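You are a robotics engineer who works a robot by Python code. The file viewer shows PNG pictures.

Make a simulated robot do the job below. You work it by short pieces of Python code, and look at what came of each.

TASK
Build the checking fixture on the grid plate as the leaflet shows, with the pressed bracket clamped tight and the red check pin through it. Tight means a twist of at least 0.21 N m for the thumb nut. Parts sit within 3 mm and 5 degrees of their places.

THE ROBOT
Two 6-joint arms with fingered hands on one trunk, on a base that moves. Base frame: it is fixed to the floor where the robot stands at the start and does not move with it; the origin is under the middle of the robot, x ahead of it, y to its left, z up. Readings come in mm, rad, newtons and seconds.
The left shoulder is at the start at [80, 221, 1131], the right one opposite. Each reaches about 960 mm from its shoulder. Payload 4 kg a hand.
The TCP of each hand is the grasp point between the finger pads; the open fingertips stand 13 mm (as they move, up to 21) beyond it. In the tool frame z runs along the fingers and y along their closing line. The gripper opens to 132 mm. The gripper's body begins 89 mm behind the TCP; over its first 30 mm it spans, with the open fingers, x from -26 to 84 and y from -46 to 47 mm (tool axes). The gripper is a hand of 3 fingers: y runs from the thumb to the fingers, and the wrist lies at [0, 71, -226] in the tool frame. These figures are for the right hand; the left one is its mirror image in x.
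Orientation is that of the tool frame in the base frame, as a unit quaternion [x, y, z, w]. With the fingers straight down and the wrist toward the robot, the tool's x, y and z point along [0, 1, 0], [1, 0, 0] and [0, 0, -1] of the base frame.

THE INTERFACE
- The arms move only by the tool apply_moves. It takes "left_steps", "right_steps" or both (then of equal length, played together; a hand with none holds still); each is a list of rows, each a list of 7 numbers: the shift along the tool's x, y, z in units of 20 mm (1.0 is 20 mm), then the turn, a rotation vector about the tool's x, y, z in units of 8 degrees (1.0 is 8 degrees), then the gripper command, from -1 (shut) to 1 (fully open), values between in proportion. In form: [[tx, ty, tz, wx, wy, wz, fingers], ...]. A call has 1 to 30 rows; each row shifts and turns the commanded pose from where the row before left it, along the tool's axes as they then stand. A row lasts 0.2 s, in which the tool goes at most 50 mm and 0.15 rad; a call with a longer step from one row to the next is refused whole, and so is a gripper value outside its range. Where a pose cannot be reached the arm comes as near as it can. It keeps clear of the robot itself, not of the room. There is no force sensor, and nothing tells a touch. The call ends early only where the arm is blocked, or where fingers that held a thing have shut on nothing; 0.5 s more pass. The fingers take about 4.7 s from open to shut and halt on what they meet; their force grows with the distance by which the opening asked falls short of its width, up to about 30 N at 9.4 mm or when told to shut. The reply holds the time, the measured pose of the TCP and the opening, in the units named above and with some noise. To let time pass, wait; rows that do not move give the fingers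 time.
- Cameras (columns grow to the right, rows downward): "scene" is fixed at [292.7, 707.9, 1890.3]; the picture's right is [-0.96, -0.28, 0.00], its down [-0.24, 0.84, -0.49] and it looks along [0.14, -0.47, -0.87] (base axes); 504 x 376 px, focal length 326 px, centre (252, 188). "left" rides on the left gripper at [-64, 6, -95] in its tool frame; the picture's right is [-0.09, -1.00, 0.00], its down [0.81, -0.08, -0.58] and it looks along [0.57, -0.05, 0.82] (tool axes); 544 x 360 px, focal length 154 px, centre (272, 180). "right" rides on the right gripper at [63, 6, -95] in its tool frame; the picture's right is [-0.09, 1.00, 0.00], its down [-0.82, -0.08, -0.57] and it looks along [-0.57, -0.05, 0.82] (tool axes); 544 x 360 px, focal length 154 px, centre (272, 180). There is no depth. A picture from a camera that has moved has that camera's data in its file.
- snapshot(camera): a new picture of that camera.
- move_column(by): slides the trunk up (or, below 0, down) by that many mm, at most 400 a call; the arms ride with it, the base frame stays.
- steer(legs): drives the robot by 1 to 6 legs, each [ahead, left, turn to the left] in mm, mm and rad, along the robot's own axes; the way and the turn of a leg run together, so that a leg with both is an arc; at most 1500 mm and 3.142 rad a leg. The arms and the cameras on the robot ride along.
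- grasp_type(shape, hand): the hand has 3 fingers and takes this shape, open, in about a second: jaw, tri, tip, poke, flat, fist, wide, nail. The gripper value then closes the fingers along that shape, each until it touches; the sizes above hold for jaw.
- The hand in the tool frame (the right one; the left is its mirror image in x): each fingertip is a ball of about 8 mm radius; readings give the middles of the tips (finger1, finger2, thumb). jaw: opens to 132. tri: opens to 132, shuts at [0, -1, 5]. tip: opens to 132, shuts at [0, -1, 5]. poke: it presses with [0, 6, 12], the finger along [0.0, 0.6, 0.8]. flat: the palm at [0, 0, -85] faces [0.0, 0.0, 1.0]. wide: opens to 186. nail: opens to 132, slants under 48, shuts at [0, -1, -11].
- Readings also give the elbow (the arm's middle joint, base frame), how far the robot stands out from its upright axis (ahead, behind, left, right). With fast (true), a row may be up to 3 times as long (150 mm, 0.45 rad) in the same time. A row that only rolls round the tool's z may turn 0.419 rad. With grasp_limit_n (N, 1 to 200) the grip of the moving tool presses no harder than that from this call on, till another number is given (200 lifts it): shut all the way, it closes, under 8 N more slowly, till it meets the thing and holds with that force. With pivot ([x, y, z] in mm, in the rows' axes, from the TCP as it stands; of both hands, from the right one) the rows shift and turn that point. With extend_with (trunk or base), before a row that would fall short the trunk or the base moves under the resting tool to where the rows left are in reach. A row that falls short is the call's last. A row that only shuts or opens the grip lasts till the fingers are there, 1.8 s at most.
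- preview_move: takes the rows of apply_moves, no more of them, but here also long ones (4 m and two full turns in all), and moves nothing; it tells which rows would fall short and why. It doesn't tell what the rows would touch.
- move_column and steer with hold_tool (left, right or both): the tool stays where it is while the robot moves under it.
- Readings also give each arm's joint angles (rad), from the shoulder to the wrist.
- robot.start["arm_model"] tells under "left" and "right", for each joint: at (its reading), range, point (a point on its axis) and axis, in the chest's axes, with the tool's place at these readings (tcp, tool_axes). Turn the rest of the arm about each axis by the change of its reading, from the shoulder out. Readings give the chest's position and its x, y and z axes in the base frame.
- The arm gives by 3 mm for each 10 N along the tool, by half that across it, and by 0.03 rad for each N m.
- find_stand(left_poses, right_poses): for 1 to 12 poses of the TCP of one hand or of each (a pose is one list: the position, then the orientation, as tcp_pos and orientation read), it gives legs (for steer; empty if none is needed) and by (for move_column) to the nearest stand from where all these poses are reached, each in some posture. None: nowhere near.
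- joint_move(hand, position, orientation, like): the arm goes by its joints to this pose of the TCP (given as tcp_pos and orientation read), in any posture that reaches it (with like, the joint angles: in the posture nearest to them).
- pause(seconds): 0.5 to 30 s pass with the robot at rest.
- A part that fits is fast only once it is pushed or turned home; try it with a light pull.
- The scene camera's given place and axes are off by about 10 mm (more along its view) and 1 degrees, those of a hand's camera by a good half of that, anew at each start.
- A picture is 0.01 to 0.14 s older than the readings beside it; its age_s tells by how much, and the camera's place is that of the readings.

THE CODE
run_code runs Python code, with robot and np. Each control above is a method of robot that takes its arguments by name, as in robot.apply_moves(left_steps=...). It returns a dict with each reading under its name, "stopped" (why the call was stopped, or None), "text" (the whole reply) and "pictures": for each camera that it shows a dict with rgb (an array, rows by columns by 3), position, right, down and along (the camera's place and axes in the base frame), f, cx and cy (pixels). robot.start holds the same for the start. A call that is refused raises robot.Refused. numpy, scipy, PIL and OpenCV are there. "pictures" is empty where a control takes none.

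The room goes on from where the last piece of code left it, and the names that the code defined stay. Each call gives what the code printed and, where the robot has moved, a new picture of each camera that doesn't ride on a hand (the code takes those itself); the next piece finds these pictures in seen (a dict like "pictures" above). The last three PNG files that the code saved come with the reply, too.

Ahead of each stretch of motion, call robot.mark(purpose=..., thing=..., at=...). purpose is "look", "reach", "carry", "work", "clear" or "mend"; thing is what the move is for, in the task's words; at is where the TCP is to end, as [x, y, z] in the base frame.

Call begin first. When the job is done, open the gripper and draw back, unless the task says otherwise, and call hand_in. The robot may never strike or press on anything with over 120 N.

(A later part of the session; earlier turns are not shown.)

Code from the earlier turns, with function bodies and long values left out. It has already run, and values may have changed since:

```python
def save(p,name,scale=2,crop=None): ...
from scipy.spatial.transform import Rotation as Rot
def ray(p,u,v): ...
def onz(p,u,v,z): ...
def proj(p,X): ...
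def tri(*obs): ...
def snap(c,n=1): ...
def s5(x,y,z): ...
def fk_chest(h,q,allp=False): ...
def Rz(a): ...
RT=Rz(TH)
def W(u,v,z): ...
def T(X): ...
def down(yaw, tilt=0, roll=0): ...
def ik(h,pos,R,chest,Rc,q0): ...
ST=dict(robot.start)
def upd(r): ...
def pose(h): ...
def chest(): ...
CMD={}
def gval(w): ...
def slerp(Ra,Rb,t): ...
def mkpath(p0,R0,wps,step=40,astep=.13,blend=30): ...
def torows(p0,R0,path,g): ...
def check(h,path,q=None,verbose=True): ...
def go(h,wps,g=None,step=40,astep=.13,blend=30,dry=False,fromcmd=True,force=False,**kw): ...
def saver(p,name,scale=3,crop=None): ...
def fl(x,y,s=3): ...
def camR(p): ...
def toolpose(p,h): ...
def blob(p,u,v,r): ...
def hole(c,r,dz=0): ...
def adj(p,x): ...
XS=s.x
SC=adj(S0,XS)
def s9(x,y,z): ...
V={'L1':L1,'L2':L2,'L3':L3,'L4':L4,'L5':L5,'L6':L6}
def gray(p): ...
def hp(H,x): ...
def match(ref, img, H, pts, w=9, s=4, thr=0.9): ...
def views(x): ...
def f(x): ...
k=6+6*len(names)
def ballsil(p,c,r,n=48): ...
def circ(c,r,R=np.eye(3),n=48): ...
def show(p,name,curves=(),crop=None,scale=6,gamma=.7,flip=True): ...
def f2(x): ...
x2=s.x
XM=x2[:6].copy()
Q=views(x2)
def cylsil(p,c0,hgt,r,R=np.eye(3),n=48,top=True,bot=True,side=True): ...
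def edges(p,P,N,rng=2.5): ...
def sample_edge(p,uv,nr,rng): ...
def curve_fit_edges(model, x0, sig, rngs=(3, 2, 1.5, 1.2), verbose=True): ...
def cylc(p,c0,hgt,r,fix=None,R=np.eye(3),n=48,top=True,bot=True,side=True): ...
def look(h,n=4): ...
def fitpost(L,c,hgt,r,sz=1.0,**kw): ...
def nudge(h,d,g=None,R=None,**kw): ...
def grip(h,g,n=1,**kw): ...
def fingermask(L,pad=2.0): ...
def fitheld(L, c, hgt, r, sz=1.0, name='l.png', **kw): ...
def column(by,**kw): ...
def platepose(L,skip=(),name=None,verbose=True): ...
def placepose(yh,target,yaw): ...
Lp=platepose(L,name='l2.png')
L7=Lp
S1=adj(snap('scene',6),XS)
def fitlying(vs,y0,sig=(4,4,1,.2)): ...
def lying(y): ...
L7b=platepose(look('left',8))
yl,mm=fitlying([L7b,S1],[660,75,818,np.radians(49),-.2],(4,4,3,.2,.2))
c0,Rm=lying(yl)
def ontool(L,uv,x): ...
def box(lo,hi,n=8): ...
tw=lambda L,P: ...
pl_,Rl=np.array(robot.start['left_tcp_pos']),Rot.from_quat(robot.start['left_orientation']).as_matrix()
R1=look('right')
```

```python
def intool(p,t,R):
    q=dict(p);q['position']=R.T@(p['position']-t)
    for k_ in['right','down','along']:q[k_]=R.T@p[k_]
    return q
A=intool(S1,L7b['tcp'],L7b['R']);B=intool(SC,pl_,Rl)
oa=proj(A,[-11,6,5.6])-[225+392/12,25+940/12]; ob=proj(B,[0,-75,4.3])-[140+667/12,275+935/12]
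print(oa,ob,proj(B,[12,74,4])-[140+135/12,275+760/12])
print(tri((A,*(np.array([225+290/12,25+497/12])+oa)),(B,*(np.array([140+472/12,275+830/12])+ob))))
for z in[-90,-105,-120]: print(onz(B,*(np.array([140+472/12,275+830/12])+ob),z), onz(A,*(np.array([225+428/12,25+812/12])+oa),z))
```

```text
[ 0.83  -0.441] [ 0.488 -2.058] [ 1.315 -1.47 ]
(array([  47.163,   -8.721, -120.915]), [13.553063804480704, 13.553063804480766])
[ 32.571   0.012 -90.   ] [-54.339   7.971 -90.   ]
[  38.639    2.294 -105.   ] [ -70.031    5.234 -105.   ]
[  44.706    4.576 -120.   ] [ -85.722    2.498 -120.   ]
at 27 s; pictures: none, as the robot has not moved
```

```python
def handsph(h,w):
    yt=8.5+w/2; kn=np.interp(w,[0,58,88,132],[35,53,57,56]); dp=np.interp(w,[0,58,88,132],[21,48,58,68])
    S=[]
    for x_,sg,r0 in[(-12,1,8),(12,1,8),(0,-1,8.8)]:
        pts=[(yt,5,r0),(dp,-16,10),(kn,-48,13),(33,-92,14)]
        for a,b in zip(pts,pts[1:]):
            for t in np.linspace(0,1,5)[:-1]:
                y_,z_,r_=np.array(a)*(1-t)+np.array(b)*t;S.append([x_,sg*y_,z_,r_])
    m=-1 if h=='left' else 1
    S+=[[0,-22,-112,28],[0,22,-112,28],[0,0,-135,42],[m*70,6,-103,15],[m*50,6,-112,14],[-m*42,3,-122,14],[0,25,-172,45],[0,71,-226,75]]
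    return np.array(S,float)
OB={'red':(587,143.5,893,9),'br1':(586.3,204,888,10),'br2':(526,203.5,864,10),'br3':(526.6,143.5,876,10),'bs':(525.7,264,845,12),'s1':(*T(hole(1,3))[:2],890,4.5),'s2':(*T(hole(4,0))[:2],914,4.5)}
def clear(h,p,R,w):
    S=handsph(h,w);C=T(p+S[:,:3]@R.T);r=S[:,3];out={}
    d=C-[686,0,801];n=d@[-.866,0,.5];s_=d@[.5,0,.866]
    out['leaf']=np.sqrt(np.where(n<0,np.minimum(n+4,0),n)**2+np.maximum(np.maximum(s_-325,-s_),0)**2+np.maximum(np.abs(C[:,1]-18.5)-211,0)**2)-r
    out['table']=C[:,2]-800.5-r
    def bx(lo,hi): return np.linalg.norm(np.maximum(np.maximum(np.array(lo)-C,C-hi),0),axis=1)-r
    out['plate']=bx([403,-274,700],[655,50,820]);out['rack']=bx([502,120,700],[610,288,818.5])
    for n_,(u,v,z,rr) in OB.items(): out[n_]=np.hypot(np.maximum(np.hypot(C[:,0]-u,C[:,1]-v)-rr,0),np.maximum(C[:,2]-z,0))-r
    return {k_:(round(float(v.min()),1),int(v.argmin())) for k_,v in out.items() if v.min()<25}
c,Rc=chest()
for al,be,dx in[(0,0,0),(-8,6,3),(-5,8,3),(-10,10,3)]:
    R=down(-135,al,-be);p=W(667,76,814.5)-R@[-dx,-3,5]
    print(al,be,T(R[:,2]),clear('left',p,R,36),ik('left',p,R,c,Rc,[-.3,.3,0,1.3,.5,-1.1,2.4]))
pT,RTg=W(575,50,985),down(-145,0,0)
qT=ik('left',pT,RTg,c,Rc,[-.3,.3,0,1.3,.5,-1.1,2.4]);print(qT);qT=qT[0]
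q0=np.array(ST['left_joint angles'])
for t in np.linspace(0,1,11):
    p,R=fk_chest('left',q0+(qT-q0)*t);p=c+Rc@p;R=Rc@R;print(T(p),clear('left',p,R,0))
```

```text
0 0 [ 0.  0. -1.] {'leaf': (0.0, 24), 'table': (5.2, 24), 'plate': (21.3, 24)} (array([-0.201, -0.013,  0.   ,  1.489,  0.461, -0.918,  2.384]), 0.0, 0.62)
-8 6 [ 0.172  0.024 -0.985] {'leaf': (3.1, 24), 'table': (0.9, 12), 'plate': (18.3, 24), 'rack': (21.5, 16)} (array([-0.247, -0.108,  0.   ,  1.554,  0.442, -0.724,  2.326]), 0.0, 0.68)
-5 8 [ 0.159 -0.037 -0.986] {'leaf': (3.7, 24), 'table': (0.6, 12), 'plate': (18.3, 24), 'rack': (20.6, 17)} (array([-0.205, -0.108,  0.   ,  1.547,  0.555, -0.743,  2.249]), 0.0, 0.75)
-10 10 [ 0.244 -0.002 -0.97 ] {'leaf': (4.2, 24), 'table': (-1.6, 12), 'plate': (17.9, 24), 'rack': (18.8, 17)} (array([-0.24 , -0.146,  0.   ,  1.565,  0.525, -0.641,  2.224]), 0.0, 0.78)
(array([-0.322, -0.189,  0.   ,  2.151,  0.399, -1.383,  2.552]), 0.0, 0.41)
[543.337  -7.452 960.171] {}
[573.574 -37.652 962.823] {}
[608.616 -53.396 977.8  ] {}
[643.107 -50.393 998.144] {}
[ 670.882  -29.307 1016.082] {}
[ 686.418    4.165 1025.341] {}
[ 686.329   40.671 1023.116] {}
[ 670.455   69.731 1011.084] {}
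[642.172  82.744 995.103] {}
[607.764  75.586 983.587] {}
[574.989  49.99  985.011] {}
at 27 s; pictures: none, as the robot has not moved
```

```python
def jmove(h,p,R,q):
    r=upd(robot.joint_move(hand=h,position=[float(a) for a in p],orientation=Rot.from_matrix(R).as_quat().tolist(),like=[float(a) for a in q]))
    CMD[h]=(np.array(p),R); print(T(ST[h+'_tcp_pos']),ST[h+'_joint angles'],ST['time'],ST['chest position']); return r
robot.mark(purpose='mend',thing='tall black post',at=W(667,76,819).tolist())
r=jmove('left',pT,RTg,qT)
if not r['stopped']:
    RP=down(-135,-5,-7);pP=W(667,76,814.5)-RP@[-3,-3,5]
    go('left',[(pP+W(-15,0,55),RP)],g=gval(36),step=20)
    L8=platepose(look('left',6),name='l.png')
    print(L8['tips'])
```

```text
[574.259  49.919 985.   ] [-0.326, -0.197, 0.0, 2.162, 0.394, -1.381, 2.555] 32.6 [158.7, -74.9, 1490.1]
left at [646.239  77.288 874.   ] err [-0.828  1.148  0.182] rot err [-0.01 -0.18  0.09] w 36.1 t 34.6
look: tcp [647.659  78.425 874.015] err [0.592 2.285 0.197] rot [ 0.02 -0.03  0.07]
holes [(0, 1), (0, 2), (0, 3), (1, 0), (1, 1), (1, 2), (2, 0), (2, 1), (2, 2), (2, 3), (3, 0), (3, 1), (3, 3), (4, 2), (5, 0)] res 0.12 vis-read [-1.215 -1.02  -0.486] [ 0.048 -0.037 -0.02 ] tcp [646.443  77.404 873.528]
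[[-11.4  25.6   4.6]
 [ 12.   26.3   5. ]
 [ -0.9 -26.8   4.1]]
at 35 s; pictures: scene, l.png
```

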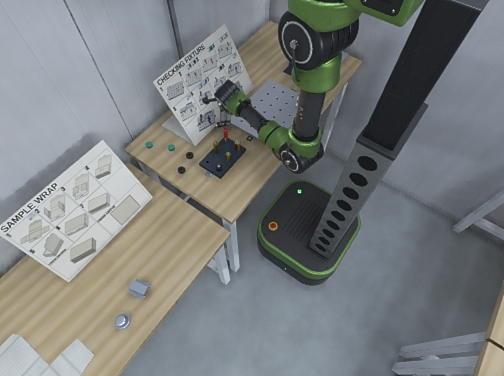

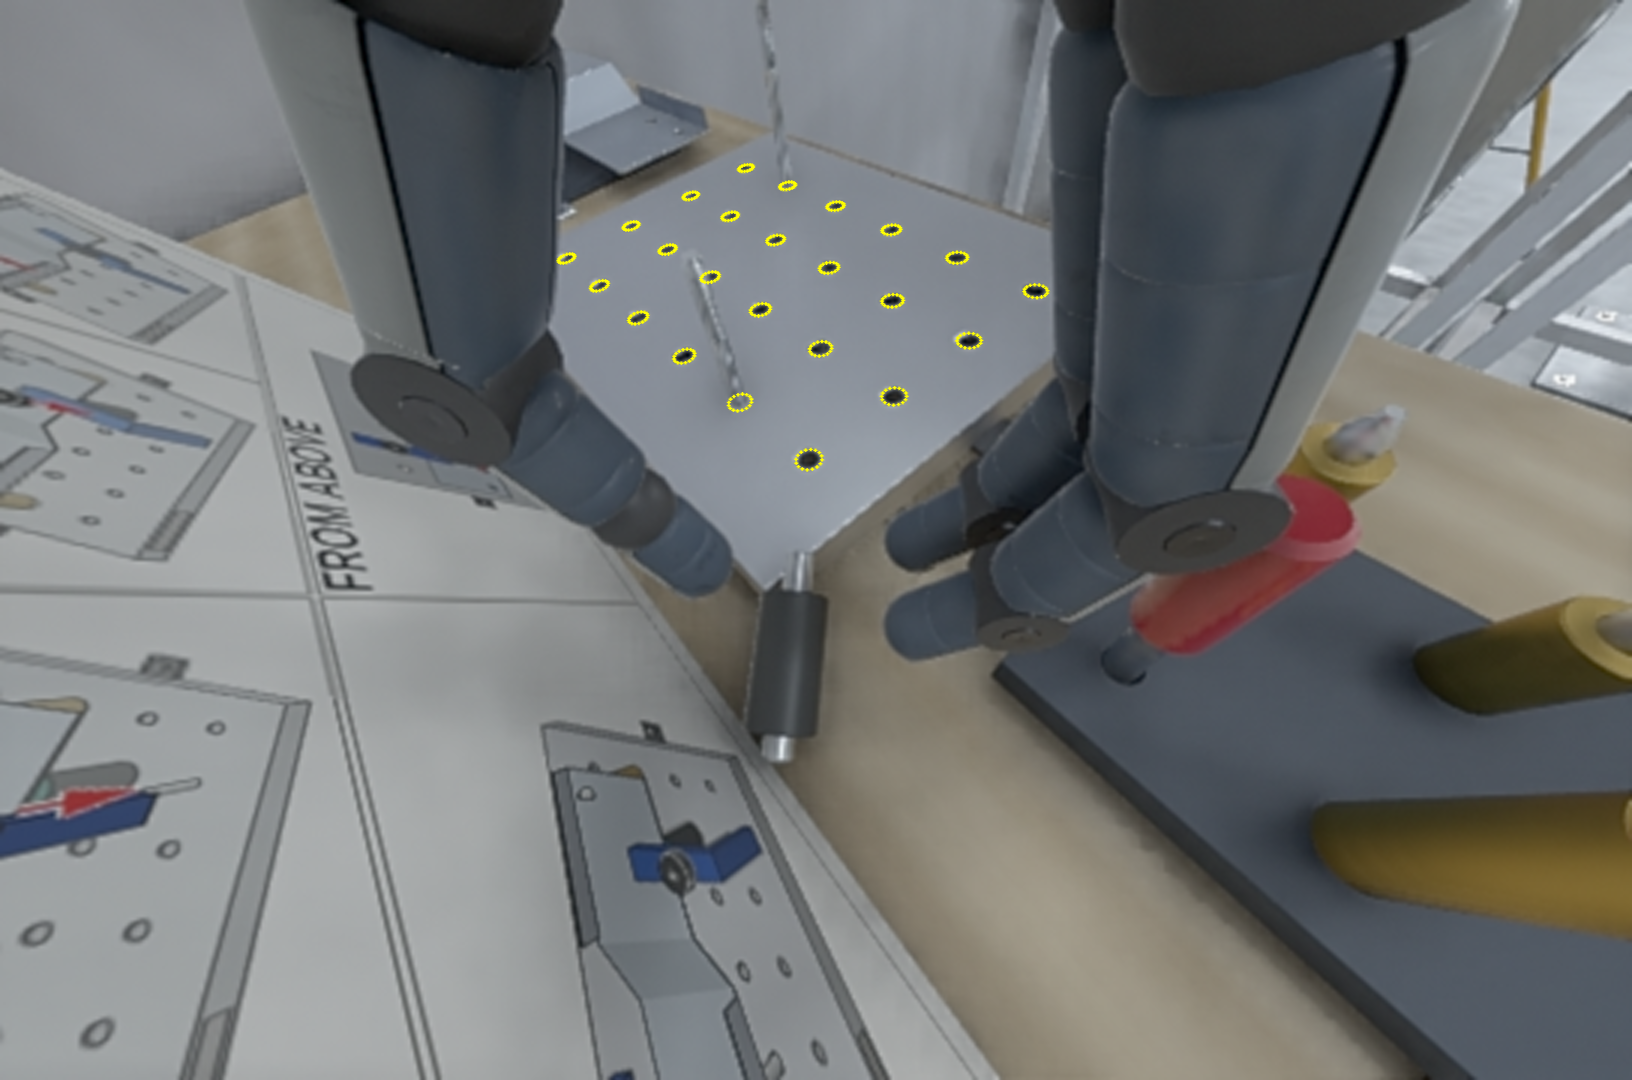

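```python
def lying(y):
    a=RT@np.array([np.cos(y[3])*np.cos(y[4]),np.sin(y[3])*np.cos(y[4]),np.sin(y[4])]);e=np.cross([0,0,1],a);e/=np.linalg.norm(e);Rm=np.array([e,np.cross(a,e),a]).T
    return W(*y[:3])-a*y[5]/2,Rm
def fitlying(vs,y0,sig):
    def m(y,yf):
        out=[]
        for p in vs:
            c0,Rm=lying(y);cf,Rf=lying(yf)
            if (p['position']-W(*yf[:3]))@Rf[:,2]<0:
                c0=c0+Rm[:,2]*y[5];cf=cf+Rf[:,2]*y[5];Rm=Rm*[1,-1,-1]
            out.append(cylc(p,c0,y[5],y[6],cf,Rm))
        return out
    y=curve_fit_edges(m,y0,sig,rngs=(4,3,2,1.5));print(y[:3],np.degrees(y[3:5]),y[5:]);return y,m(y,y)
yl,mm=fitlying([L7b,L8],[667,76,812,np.radians(45),0,42,12],(4,4,3,.2,.05,3,.5))
c0,Rm=lying(yl)
show(L8,'l.png',[mm[1][1],[c0-Rm[:,2]*14,c0+Rm[:,2]*(yl[5]+8)],[W(686,v,801) for v in range(0,200,4)]],(210,160,320,280),10)
show(L7b,'l2.png',[mm[0][1],c0-Rm[:,2]*14],(150,195,220,240),12)
print(T(tri((L8,*fl(316,596)),(L7b,*fl(296,539)))[0]),T(tri((L8,*fl(638,604)),(L7b,*fl(622,560)))[0]))
print(T(tri((L8,*fl(692,257)),(Q['L5'],*fl(1015,341)),(Q['L4'],*fl(632,642)))[0]),T(tri((L7b,*fl(1323,519)),(Q['L6'],*fl(1574,227)))[0]))
```

```text
n 167 med px 0.22 [661.749  73.413 814.039] [44.197 -7.187] [45.151 11.299]
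[682.111  94.654 935.329] [690.522  16.804 813.752]
[602.32  -35.607 884.703] [ 452.978 -188.874  907.938]
at 35 s; pictures: l.png, l2.png
```

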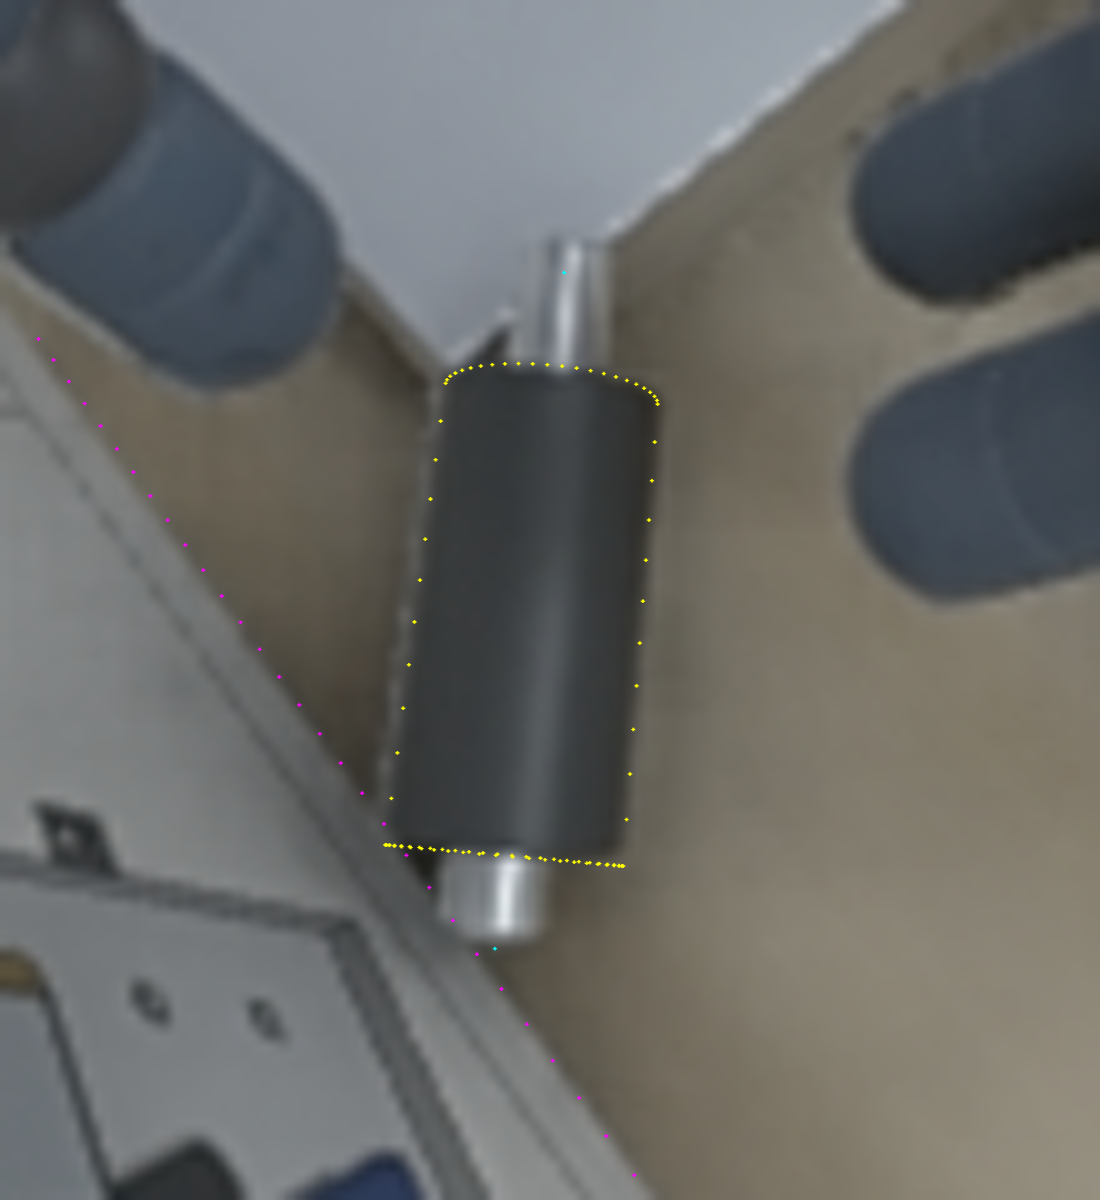

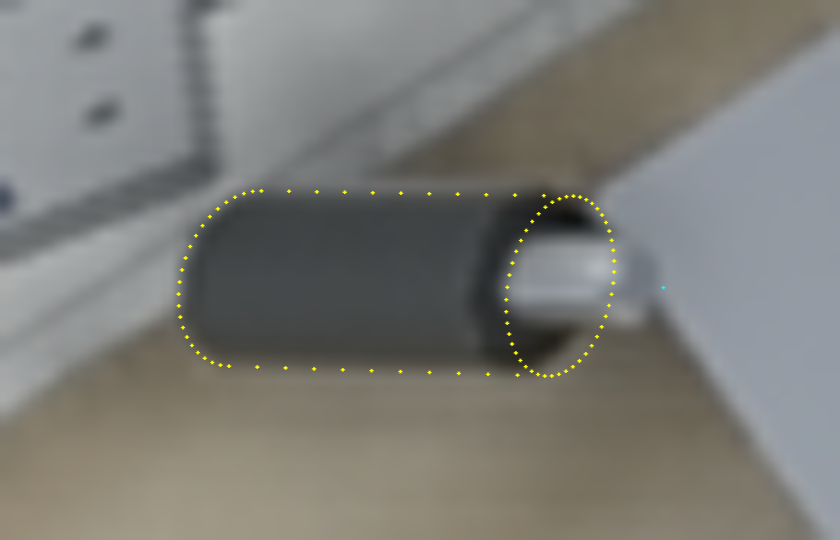

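```python
OB['s1']=(602.6,-36,887,4.5);OB['s2']=(454,-187.8,911,4.5)
RP=down(-136,-7,-5);pP=W(662,74,814)-RP@[0,-1.5,5.5]
print(clear('left',pP,RP,36))
err=L8['tcp']-CMD['left'][0]
go('left',[(pP-err+W(-3,0,18),RP),(pP-err,RP)],step=12,blend=8)
L9=platepose(look('left',6))
show(L9,'l.png',[cylc(L9,c0,45,12,R=Rm)[1]],(170,110,380,280),7)
```

```text
{'leaf': (5.1, 24), 'table': (2.1, 12), 'plate': (15.9, 24), 'rack': (21.8, 16)}
left at [660.584  76.762 819.2  ] err [-0.2    3.06  -0.398] rot err [-0.05  0.06 -0.09] w 36.1 t 36.0
look: tcp [661.809  76.42  819.491] err [ 1.025  2.718 -0.107] rot [-0.1  -0.03 -0.17]
holes [(0, 1), (0, 2), (0, 3), (1, 0), (1, 1), (1, 2), (2, 0), (2, 1), (2, 2), (2, 3), (3, 1), (4, 2)] res 0.13 vis-read [-1.41   0.568 -1.061] [ 0.135 -0.122 -0.025] tcp [660.399  76.989 818.43 ]
at 36 s; pictures: scene, l.png
```

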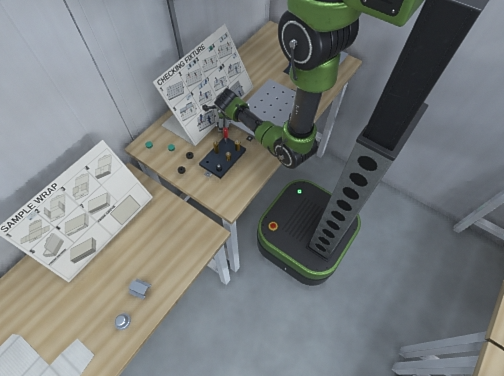

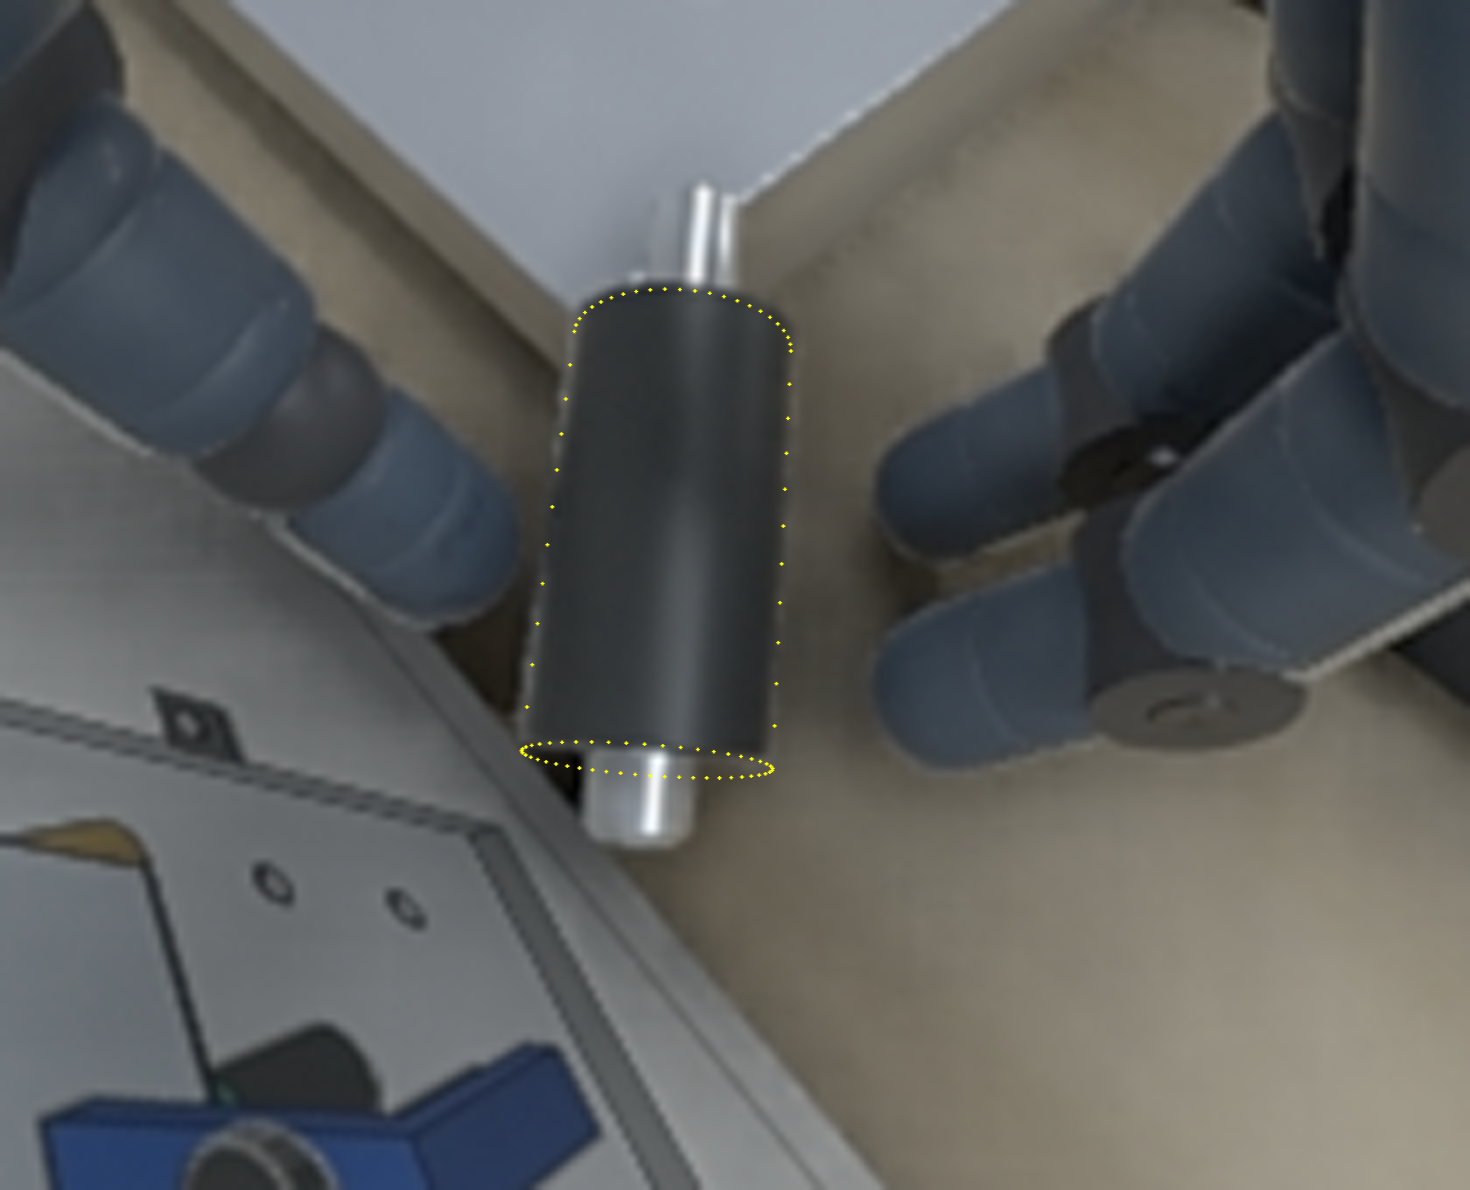

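```python
grip('left',-1,grasp_limit_n=12)
La=look('left')
nudge('left',W(-8,0,25),step=8)
L10=platepose(look('left',6));print(L10['tips'])
show(La,'l0.png',[],(170,110,380,280),6)
show(L10,'l.png',[],(170,110,380,280),6)
```

```text
w 21.2 [[-11.8, 16.9, 5.0], [12.3, 19.5, 4.5], [-0.3, -17.8, 3.1]] t 37.2
look: tcp [661.622  76.336 819.298] err [ 0.838  2.634 -0.3  ] rot [-0.11 -0.03 -0.18]
left at [653.296  76.025 843.5  ] err [ 0.513  2.323 -1.098] rot err [ 0.02 -0.03 -0.19] w 20.4 t 38.4
look: tcp [652.745  76.301 844.044] err [-0.039  2.599 -0.554] rot [ 0.11  0.01 -0.21]
holes [(0, 1), (0, 2), (0, 3), (1, 0), (1, 1), (1, 2), (2, 0), (2, 1), (2, 2), (2, 3), (3, 0), (3, 1), (3, 3), (4, 1)] res 0.12 vis-read [-0.171 -0.919 -0.363] [0.034 0.035 0.038] tcp [652.574  75.383 843.681]
[[-11.8  16.9   5. ]
 [ 12.3  19.5   4.5]
 [ -0.3 -17.8   3.1]]
at 38 s; pictures: scene, l0.png, l.png
```

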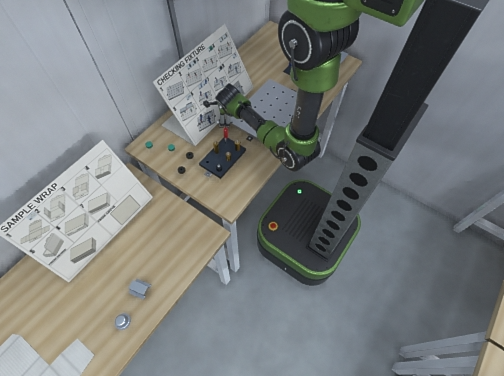

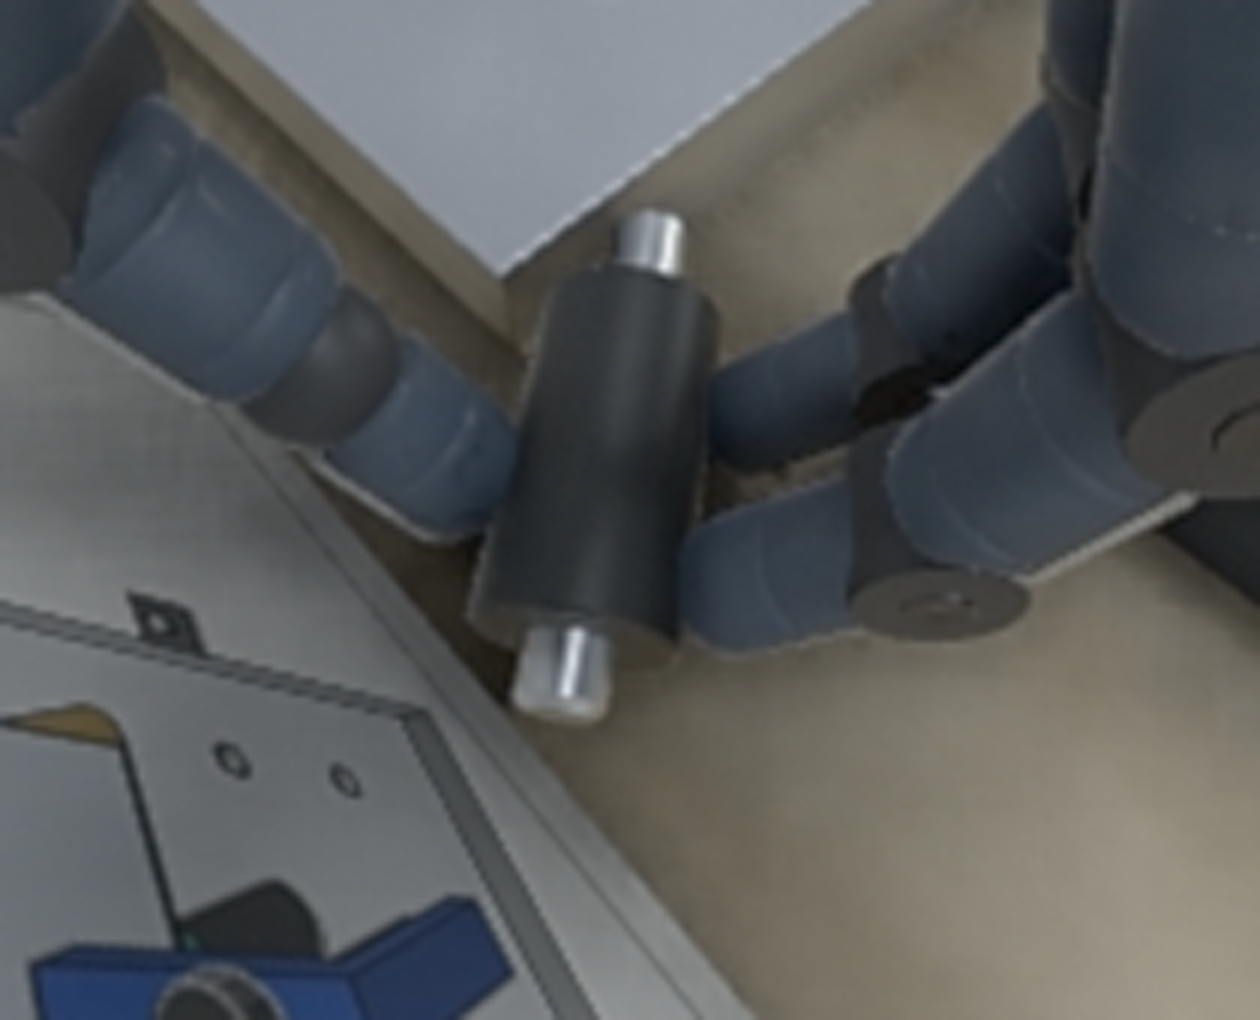

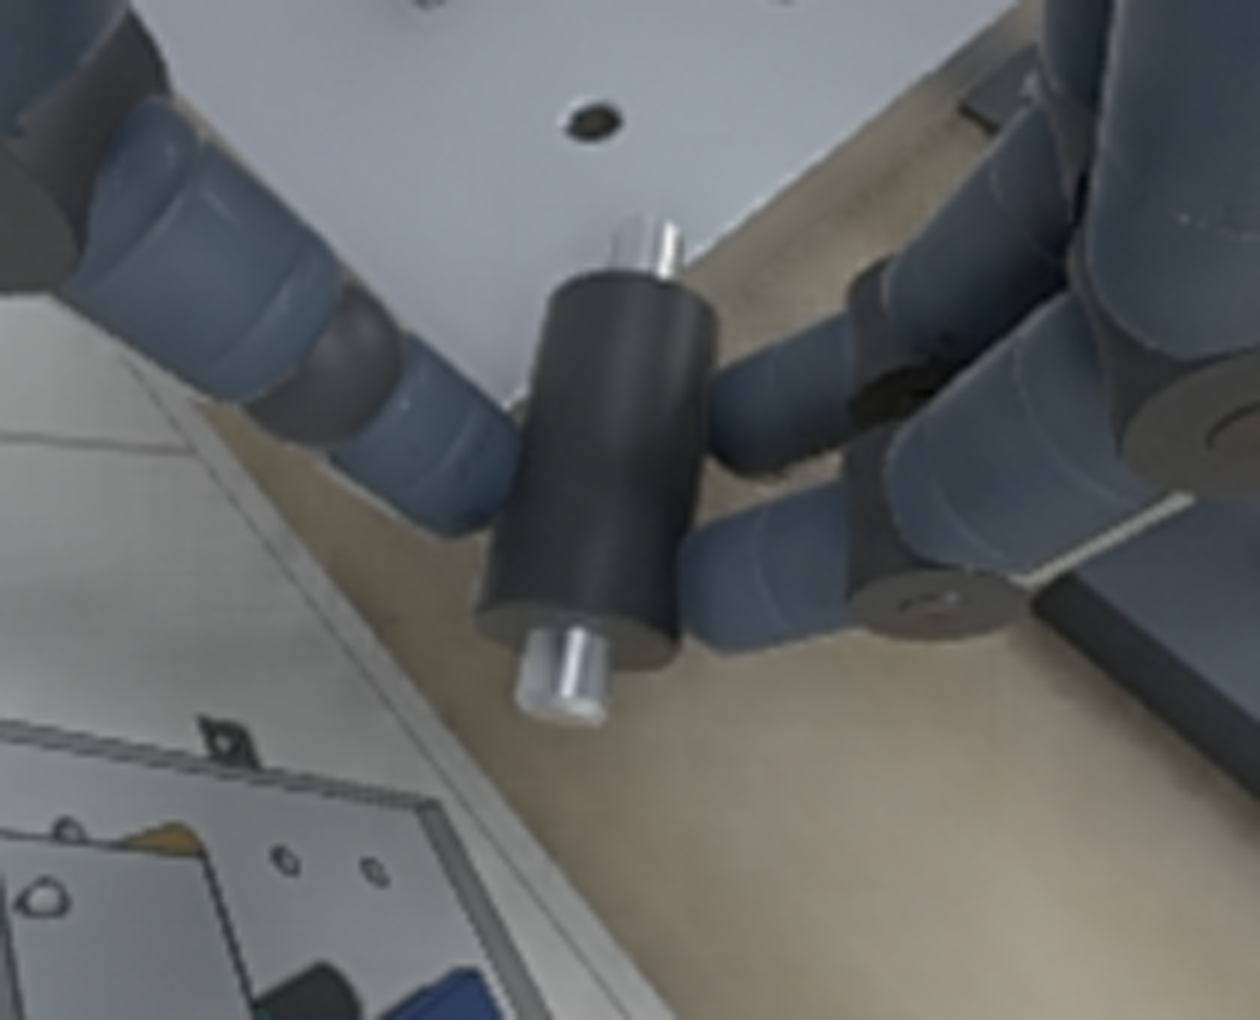

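```python
def frame(a):
    a=np.array(a,float)/np.linalg.norm(a);e=np.cross([0,1,0],a);e/=np.linalg.norm(e);return np.array([e,np.cross(a,e),a]).T
def fitcyl(L,c,a,hgt,r,sig=(3,3,3,.15,.15,.5,.1),name='l.png',crop=(190,130,360,270),rngs=(5,4,3,2,1.5,1.2),**kw):
    # c: mid point in tool frame; a: axis toward top in tool frame
    F=frame(a)
    def pr(y):
        Rm=L['R']@F@Rot.from_rotvec([y[3],y[4],0]).as_matrix();return L['tcp']+L['R']@y[:3]-Rm[:,2]*y[5]/2,Rm
    def m(y,yf):
        c0,Rm=pr(y); return [cylc(L,c0,y[5],y[6],pr(yf)[0],Rm,**kw)]
    y=curve_fit_edges(m,np.r_[c,0,0,hgt,r],sig,rngs=rngs)
    c0,Rm=pr(y);a=L['R'].T@Rm[:,2]
    print('mid',y[:3],'axis',a,'h,r',y[5:],'| base',T(c0),'axis',T(Rm[:,2]))
    if name: show(L,name,[m(y,y)[0][1]],crop,8)
    return y[:3],a
hc,ha=fitcyl(L10,[0,0,5],[-.98,-.1,-.1],44,12)
```

```text
n 87 med px 0.11 mid [4.02  1.074 8.156] axis [-0.993 -0.063  0.099] h,r [44.104 11.936] | base [633.218  59.508 834.364] axis [0.769 0.639 0.03 ]
at 38 s; pictures: l.png
```

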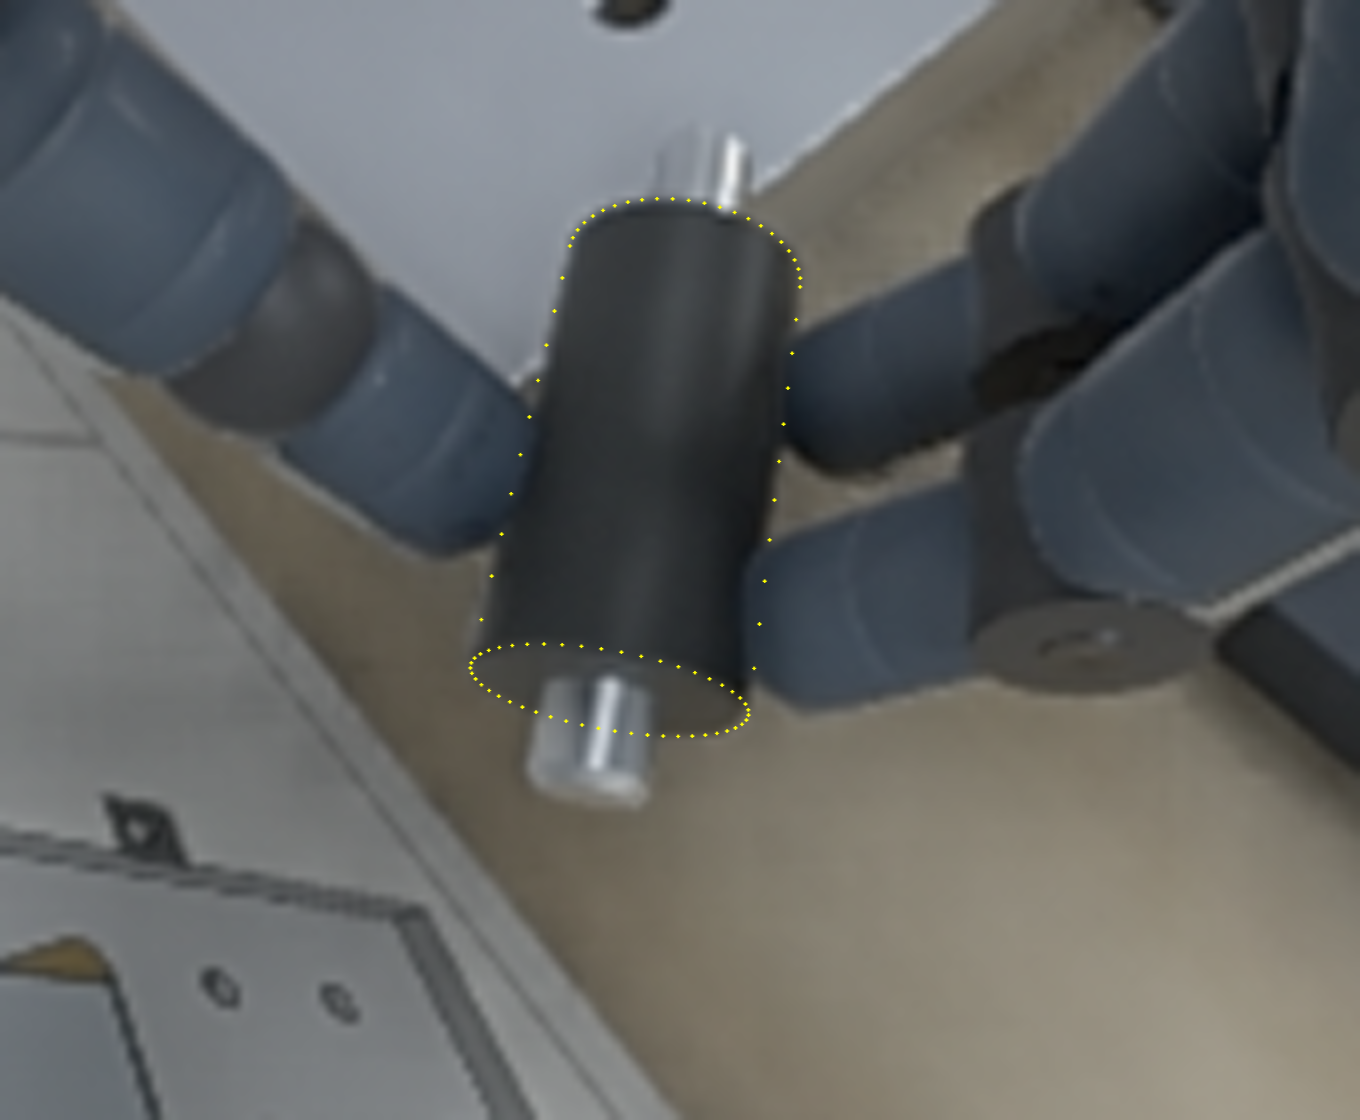

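```python
def pathclear(h,wps,w,**kw):
    out={}
    for p,R in mkpath(*CMD[h],wps,step=8,astep=.05,**kw):
        for k_,v in clear(h,p,R,w).items():
            if k_ not in out or v[0]<out[k_][0]: out[k_]=v
    return out
RL=down(-172,-5.7,0); pL=W(528,-108,819.6+12)-RL@hc
wp=[(W(635,65,852),down(-138,-6,-2)),(W(545,25,852),down(-155,-6)),(W(525,-50,852),down(-168,-6)),(pL+[0,0,8],RL)]
print(pathclear('left',wp,21));go('left',wp,dry=True)
robot.mark(purpose='mend',thing='tall black post',at=pL.tolist())
go('left',wp,step=20)
L11=platepose(look('left',6));print(L11['tips'])
hc,ha=fitcyl(L11,hc,ha,44,12)
```

```text
{'plate': (13.9, 12), 's1': (22.7, 32)}
plan 7 rows; margin 0.59 err 0 q [-0.779 -0.085  0.     1.647  0.409 -0.97   2.328]
every row is in reach
left fingertips at the last pose, as now bent (base frame): [[478.0, -269.0, 844.0], [455.0, -262.0, 842.0], [459.0, -300.0, 845.0]]
left at [ 530.631 -107.39   847.8  ] err [-0.678  1.23  -0.315] rot err [ 0.4  -0.08 -0.05] w 20.9 t 41.4
look: tcp [ 530.363 -106.098  847.574] err [-0.946  2.522 -0.541] rot [ 0.34 -0.1  -0.17]
holes [(0, 1), (0, 2), (1, 2), (2, 0), (2, 3), (3, 0), (3, 2), (3, 3), (4, 2), (4, 3), (5, 2), (5, 3)] res 0.17 vis-read [-0.06  -0.827 -0.8  ] [ 0.002  0.016 -0.127] tcp [ 530.303 -106.925  846.774]
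[[-11.8  16.9   5. ]
 [ 12.3  19.5   4.5]
 [ -0.3 -17.8   3.1]]
  n 87 med px 0.11 mid [4.27  0.503 8.481] axis [-0.993 -0.074  0.095] h,r [44.523 11.919] | base [ 504.659 -108.27   837.776] axis [0.998 0.064 0.006]
at 41 s; pictures: scene, l.png
```

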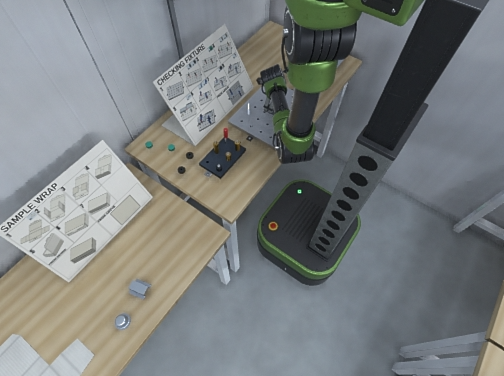

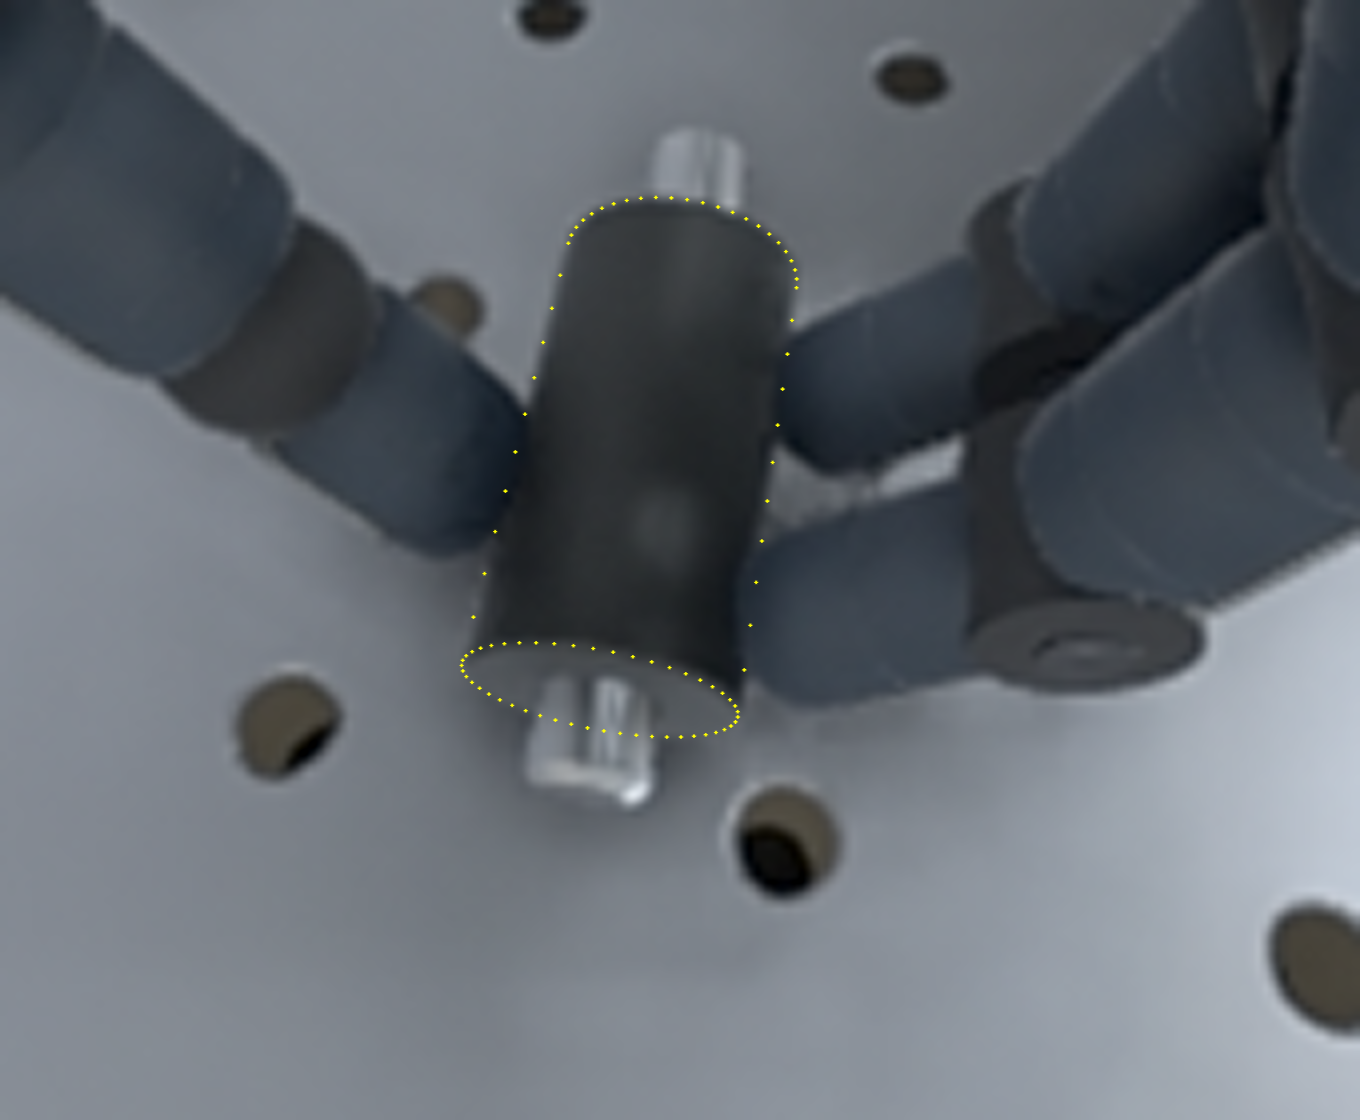

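```python
pc=L11['tcp']+L11['R']@hc; err=L11['tcp']-CMD['left'][0]
nudge('left',[0,0,-6.8],step=4)
grip('left',gval(34))
R2=down(-176.5,26,0); pc[2]=831.6
p2=pc+W(3,0,3.5)-R2@[0,0,4.5]
wp=[(p2-err,R2)]
print(pathclear('left',wp,34))
go('left',wp,astep=.1)
L12=platepose(look('left',6));print(L12['tips'])
hc,ha=fitcyl(L12,L12['R'].T@(pc-L12['tcp']),L12['R'].T@W(1,.06,0),44,12)
print(T(L12['tcp']+L12['tips']@L12['R'].T))
```

```text
left at [ 531.767 -107.296  841.8  ] err [0.458 1.324 0.485] rot err [ 0.3  -0.11 -0.17] w 20.9 t 42.1
w 34.4 [[-11.4, 24.1, 4.7], [11.8, 25.0, 4.7], [0.0, -26.0, 3.4]] t 43.2
{'plate': (2.7, 0), 'table': (22.2, 0)}
left at [ 533.877 -108.124  840.5  ] err [1.028 0.289 0.014] rot err [ 0.06 -0.19  0.21] w 34.6 t 45.0
look: tcp [ 533.981 -108.151  841.189] err [1.132 0.261 0.704] rot [ 0.05 -0.21  0.3 ]
holes [(0, 1), (0, 2), (1, 2), (3, 0), (3, 2), (4, 2), (5, 1), (5, 2)] res 0.2 vis-read [-1.123  0.494 -0.58 ] [0.035 0.032 0.1  ] tcp [ 532.858 -107.658  840.609]
[[-12.4  25.7   4.8]
 [ 11.8  25.    4.7]
 [  0.  -26.    3.4]]
  n 84 med px 0.1 mid [ 0.543  3.16  11.367] axis [-0.894  0.025 -0.447] h,r [44.25  11.962] | base [ 505.204 -106.881  830.288] axis [0.996 0.091 0.014]
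[[ 540.231  -81.426  830.872]
 [ 518.569  -83.545  841.475]
 [ 533.096 -133.702  837.575]]
at 45 s; pictures: scene, l.png
```

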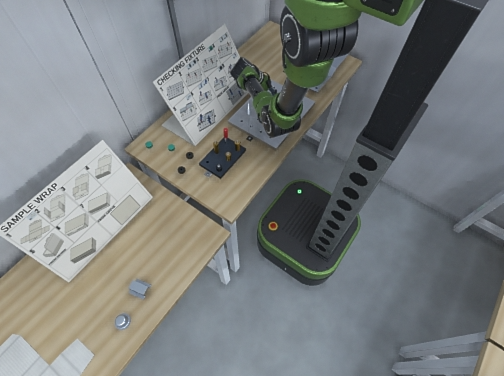

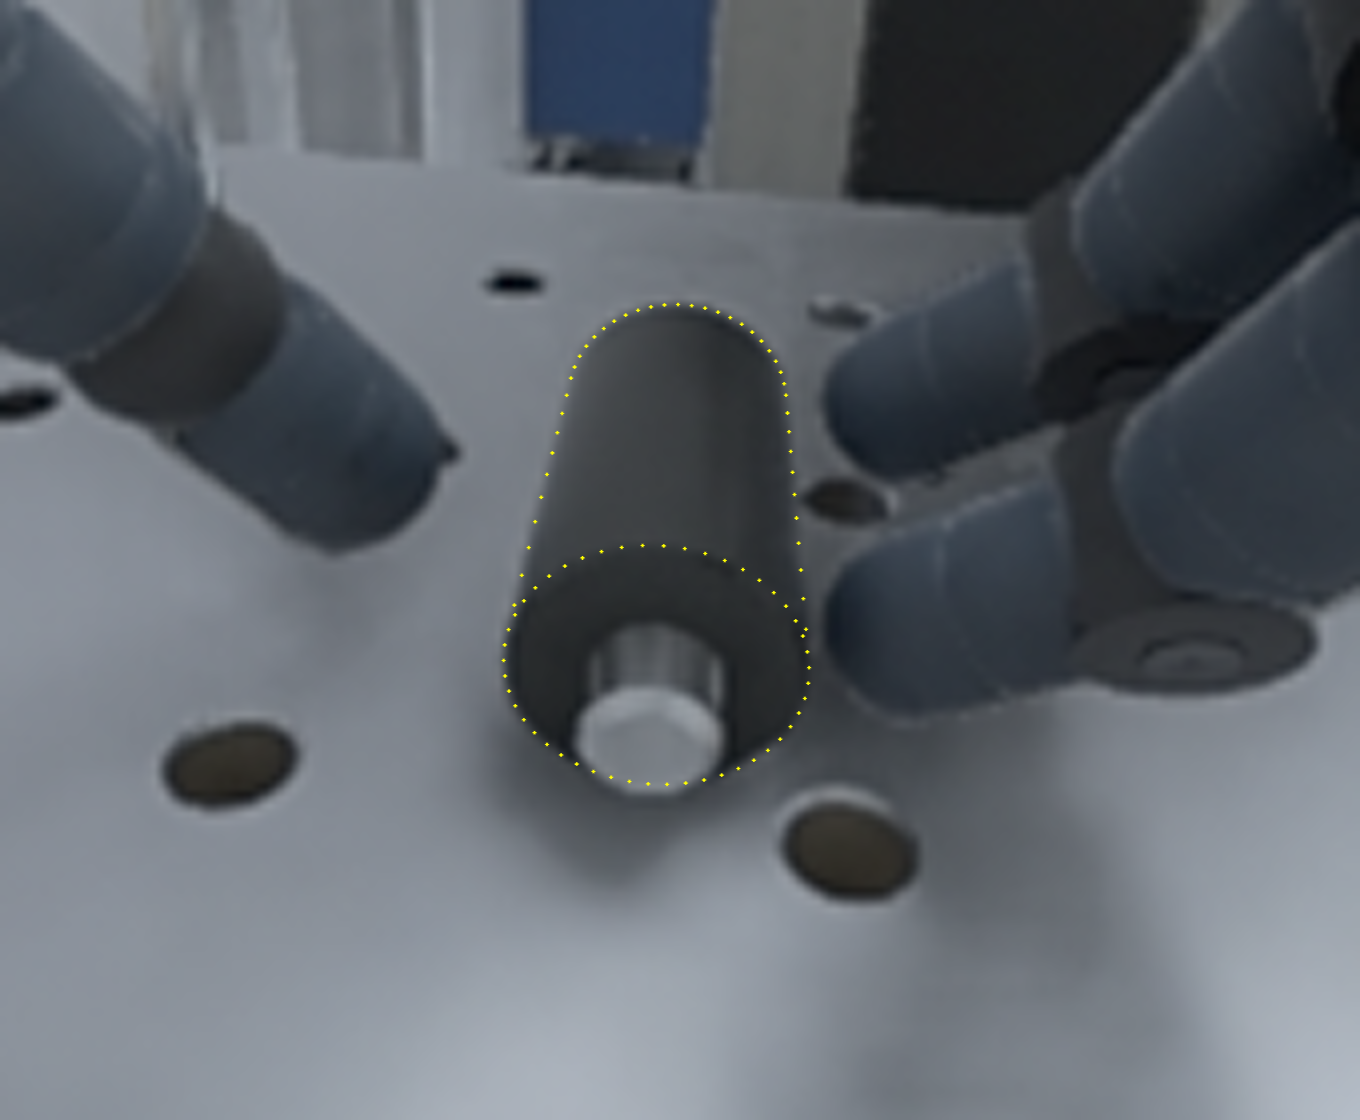

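```python
nudge('left',W(0,2,-2.6))
grip('left',-1,grasp_limit_n=12)
nudge('left',[0,0,12],step=6)
L13=platepose(look('left',6));print(L13['tips'])
hc,ha=fitcyl(L13,hc+[0,-3,-2.5],ha,44,12)
def align(R,a): # turn R least so that tool vector a points up
    v=R@a;ax=np.cross(v,[0,0,1]);return Rot.from_rotvec(ax/np.linalg.norm(ax)*np.arctan2(np.linalg.norm(ax),v[2])).as_matrix()@R
for yaw in[-180,-190,-200]:
    R3=align(down(yaw,-64),ha);p3=hole(4,1,22)-R3@hc
    print(yaw,clear('left',p3,R3,21),clear('left',p3,R3,36),ik('left',p3,R3,*chest(),[-1.3,-.3,0,1.4,1.5,-.7,1.]))
```

```text
left at [ 533.065 -106.185  839.4  ] err [0.216 0.228 1.514] rot err [ 0.08 -0.19  0.32] w 34.7 t 45.6
w 21.4 [[-12.2, 19.0, 5.0], [12.5, 15.8, 5.6], [0.2, -16.8, 2.8]] t 47.3
left at [ 534.936 -105.185  850.7  ] err [2.087 1.228 0.814] rot err [-0.05 -0.21  0.24] w 15.1 t 48.3
look: tcp [ 533.573 -106.696  850.474] err [ 0.724 -0.284  0.588] rot [ 0.04 -0.4   0.18]
holes [(0, 1), (0, 2), (1, 2), (3, 2), (4, 1), (4, 2), (5, 1), (5, 2)] res 0.17 vis-read [-0.926  1.159 -0.195] [-0.015  0.084 -0.007] tcp [ 532.648 -105.537  850.279]
[[-12.4  13.7   4.7]
 [ 11.8   9.9   4.3]
 [  0.6 -13.1   2.8]]
  n 42 med px 0.3 mid [2.479 0.522 7.488] axis [-0.979 -0.003 -0.204] h,r [43.702 12.045] | base [ 505.976 -106.702  849.819] axis [ 0.969  0.061 -0.239]
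-180 {'table': (14.8, 41), 'plate': (4.7, 12), 's2': (21.7, 18)} {'table': (14.8, 41), 'plate': (4.7, 12)} (array([-1.5  ,  0.065,  0.   ,  0.894,  1.204,  0.857,  0.823]), 0.0, 0.37)
-190 {'table': (14.8, 41), 'plate': (4.7, 12), 's2': (13.2, 31)} {'table': (14.8, 41), 'plate': (4.7, 12), 's2': (18.4, 31)} (array([-1.436, -0.043,  0.   ,  1.02 ,  0.99 ,  0.674,  0.931]), 0.0, 0.43)
-200 {'table': (14.8, 41), 'plate': (4.7, 12), 's2': (4.6, 31)} {'table': (14.8, 41), 'plate': (4.7, 12), 's2': (9.8, 31)} (array([-1.331, -0.125,  0.   ,  1.104,  0.59 ,  0.507,  1.222]), 0.0, 0.54)
at 48 s; pictures: scene, l.png
```

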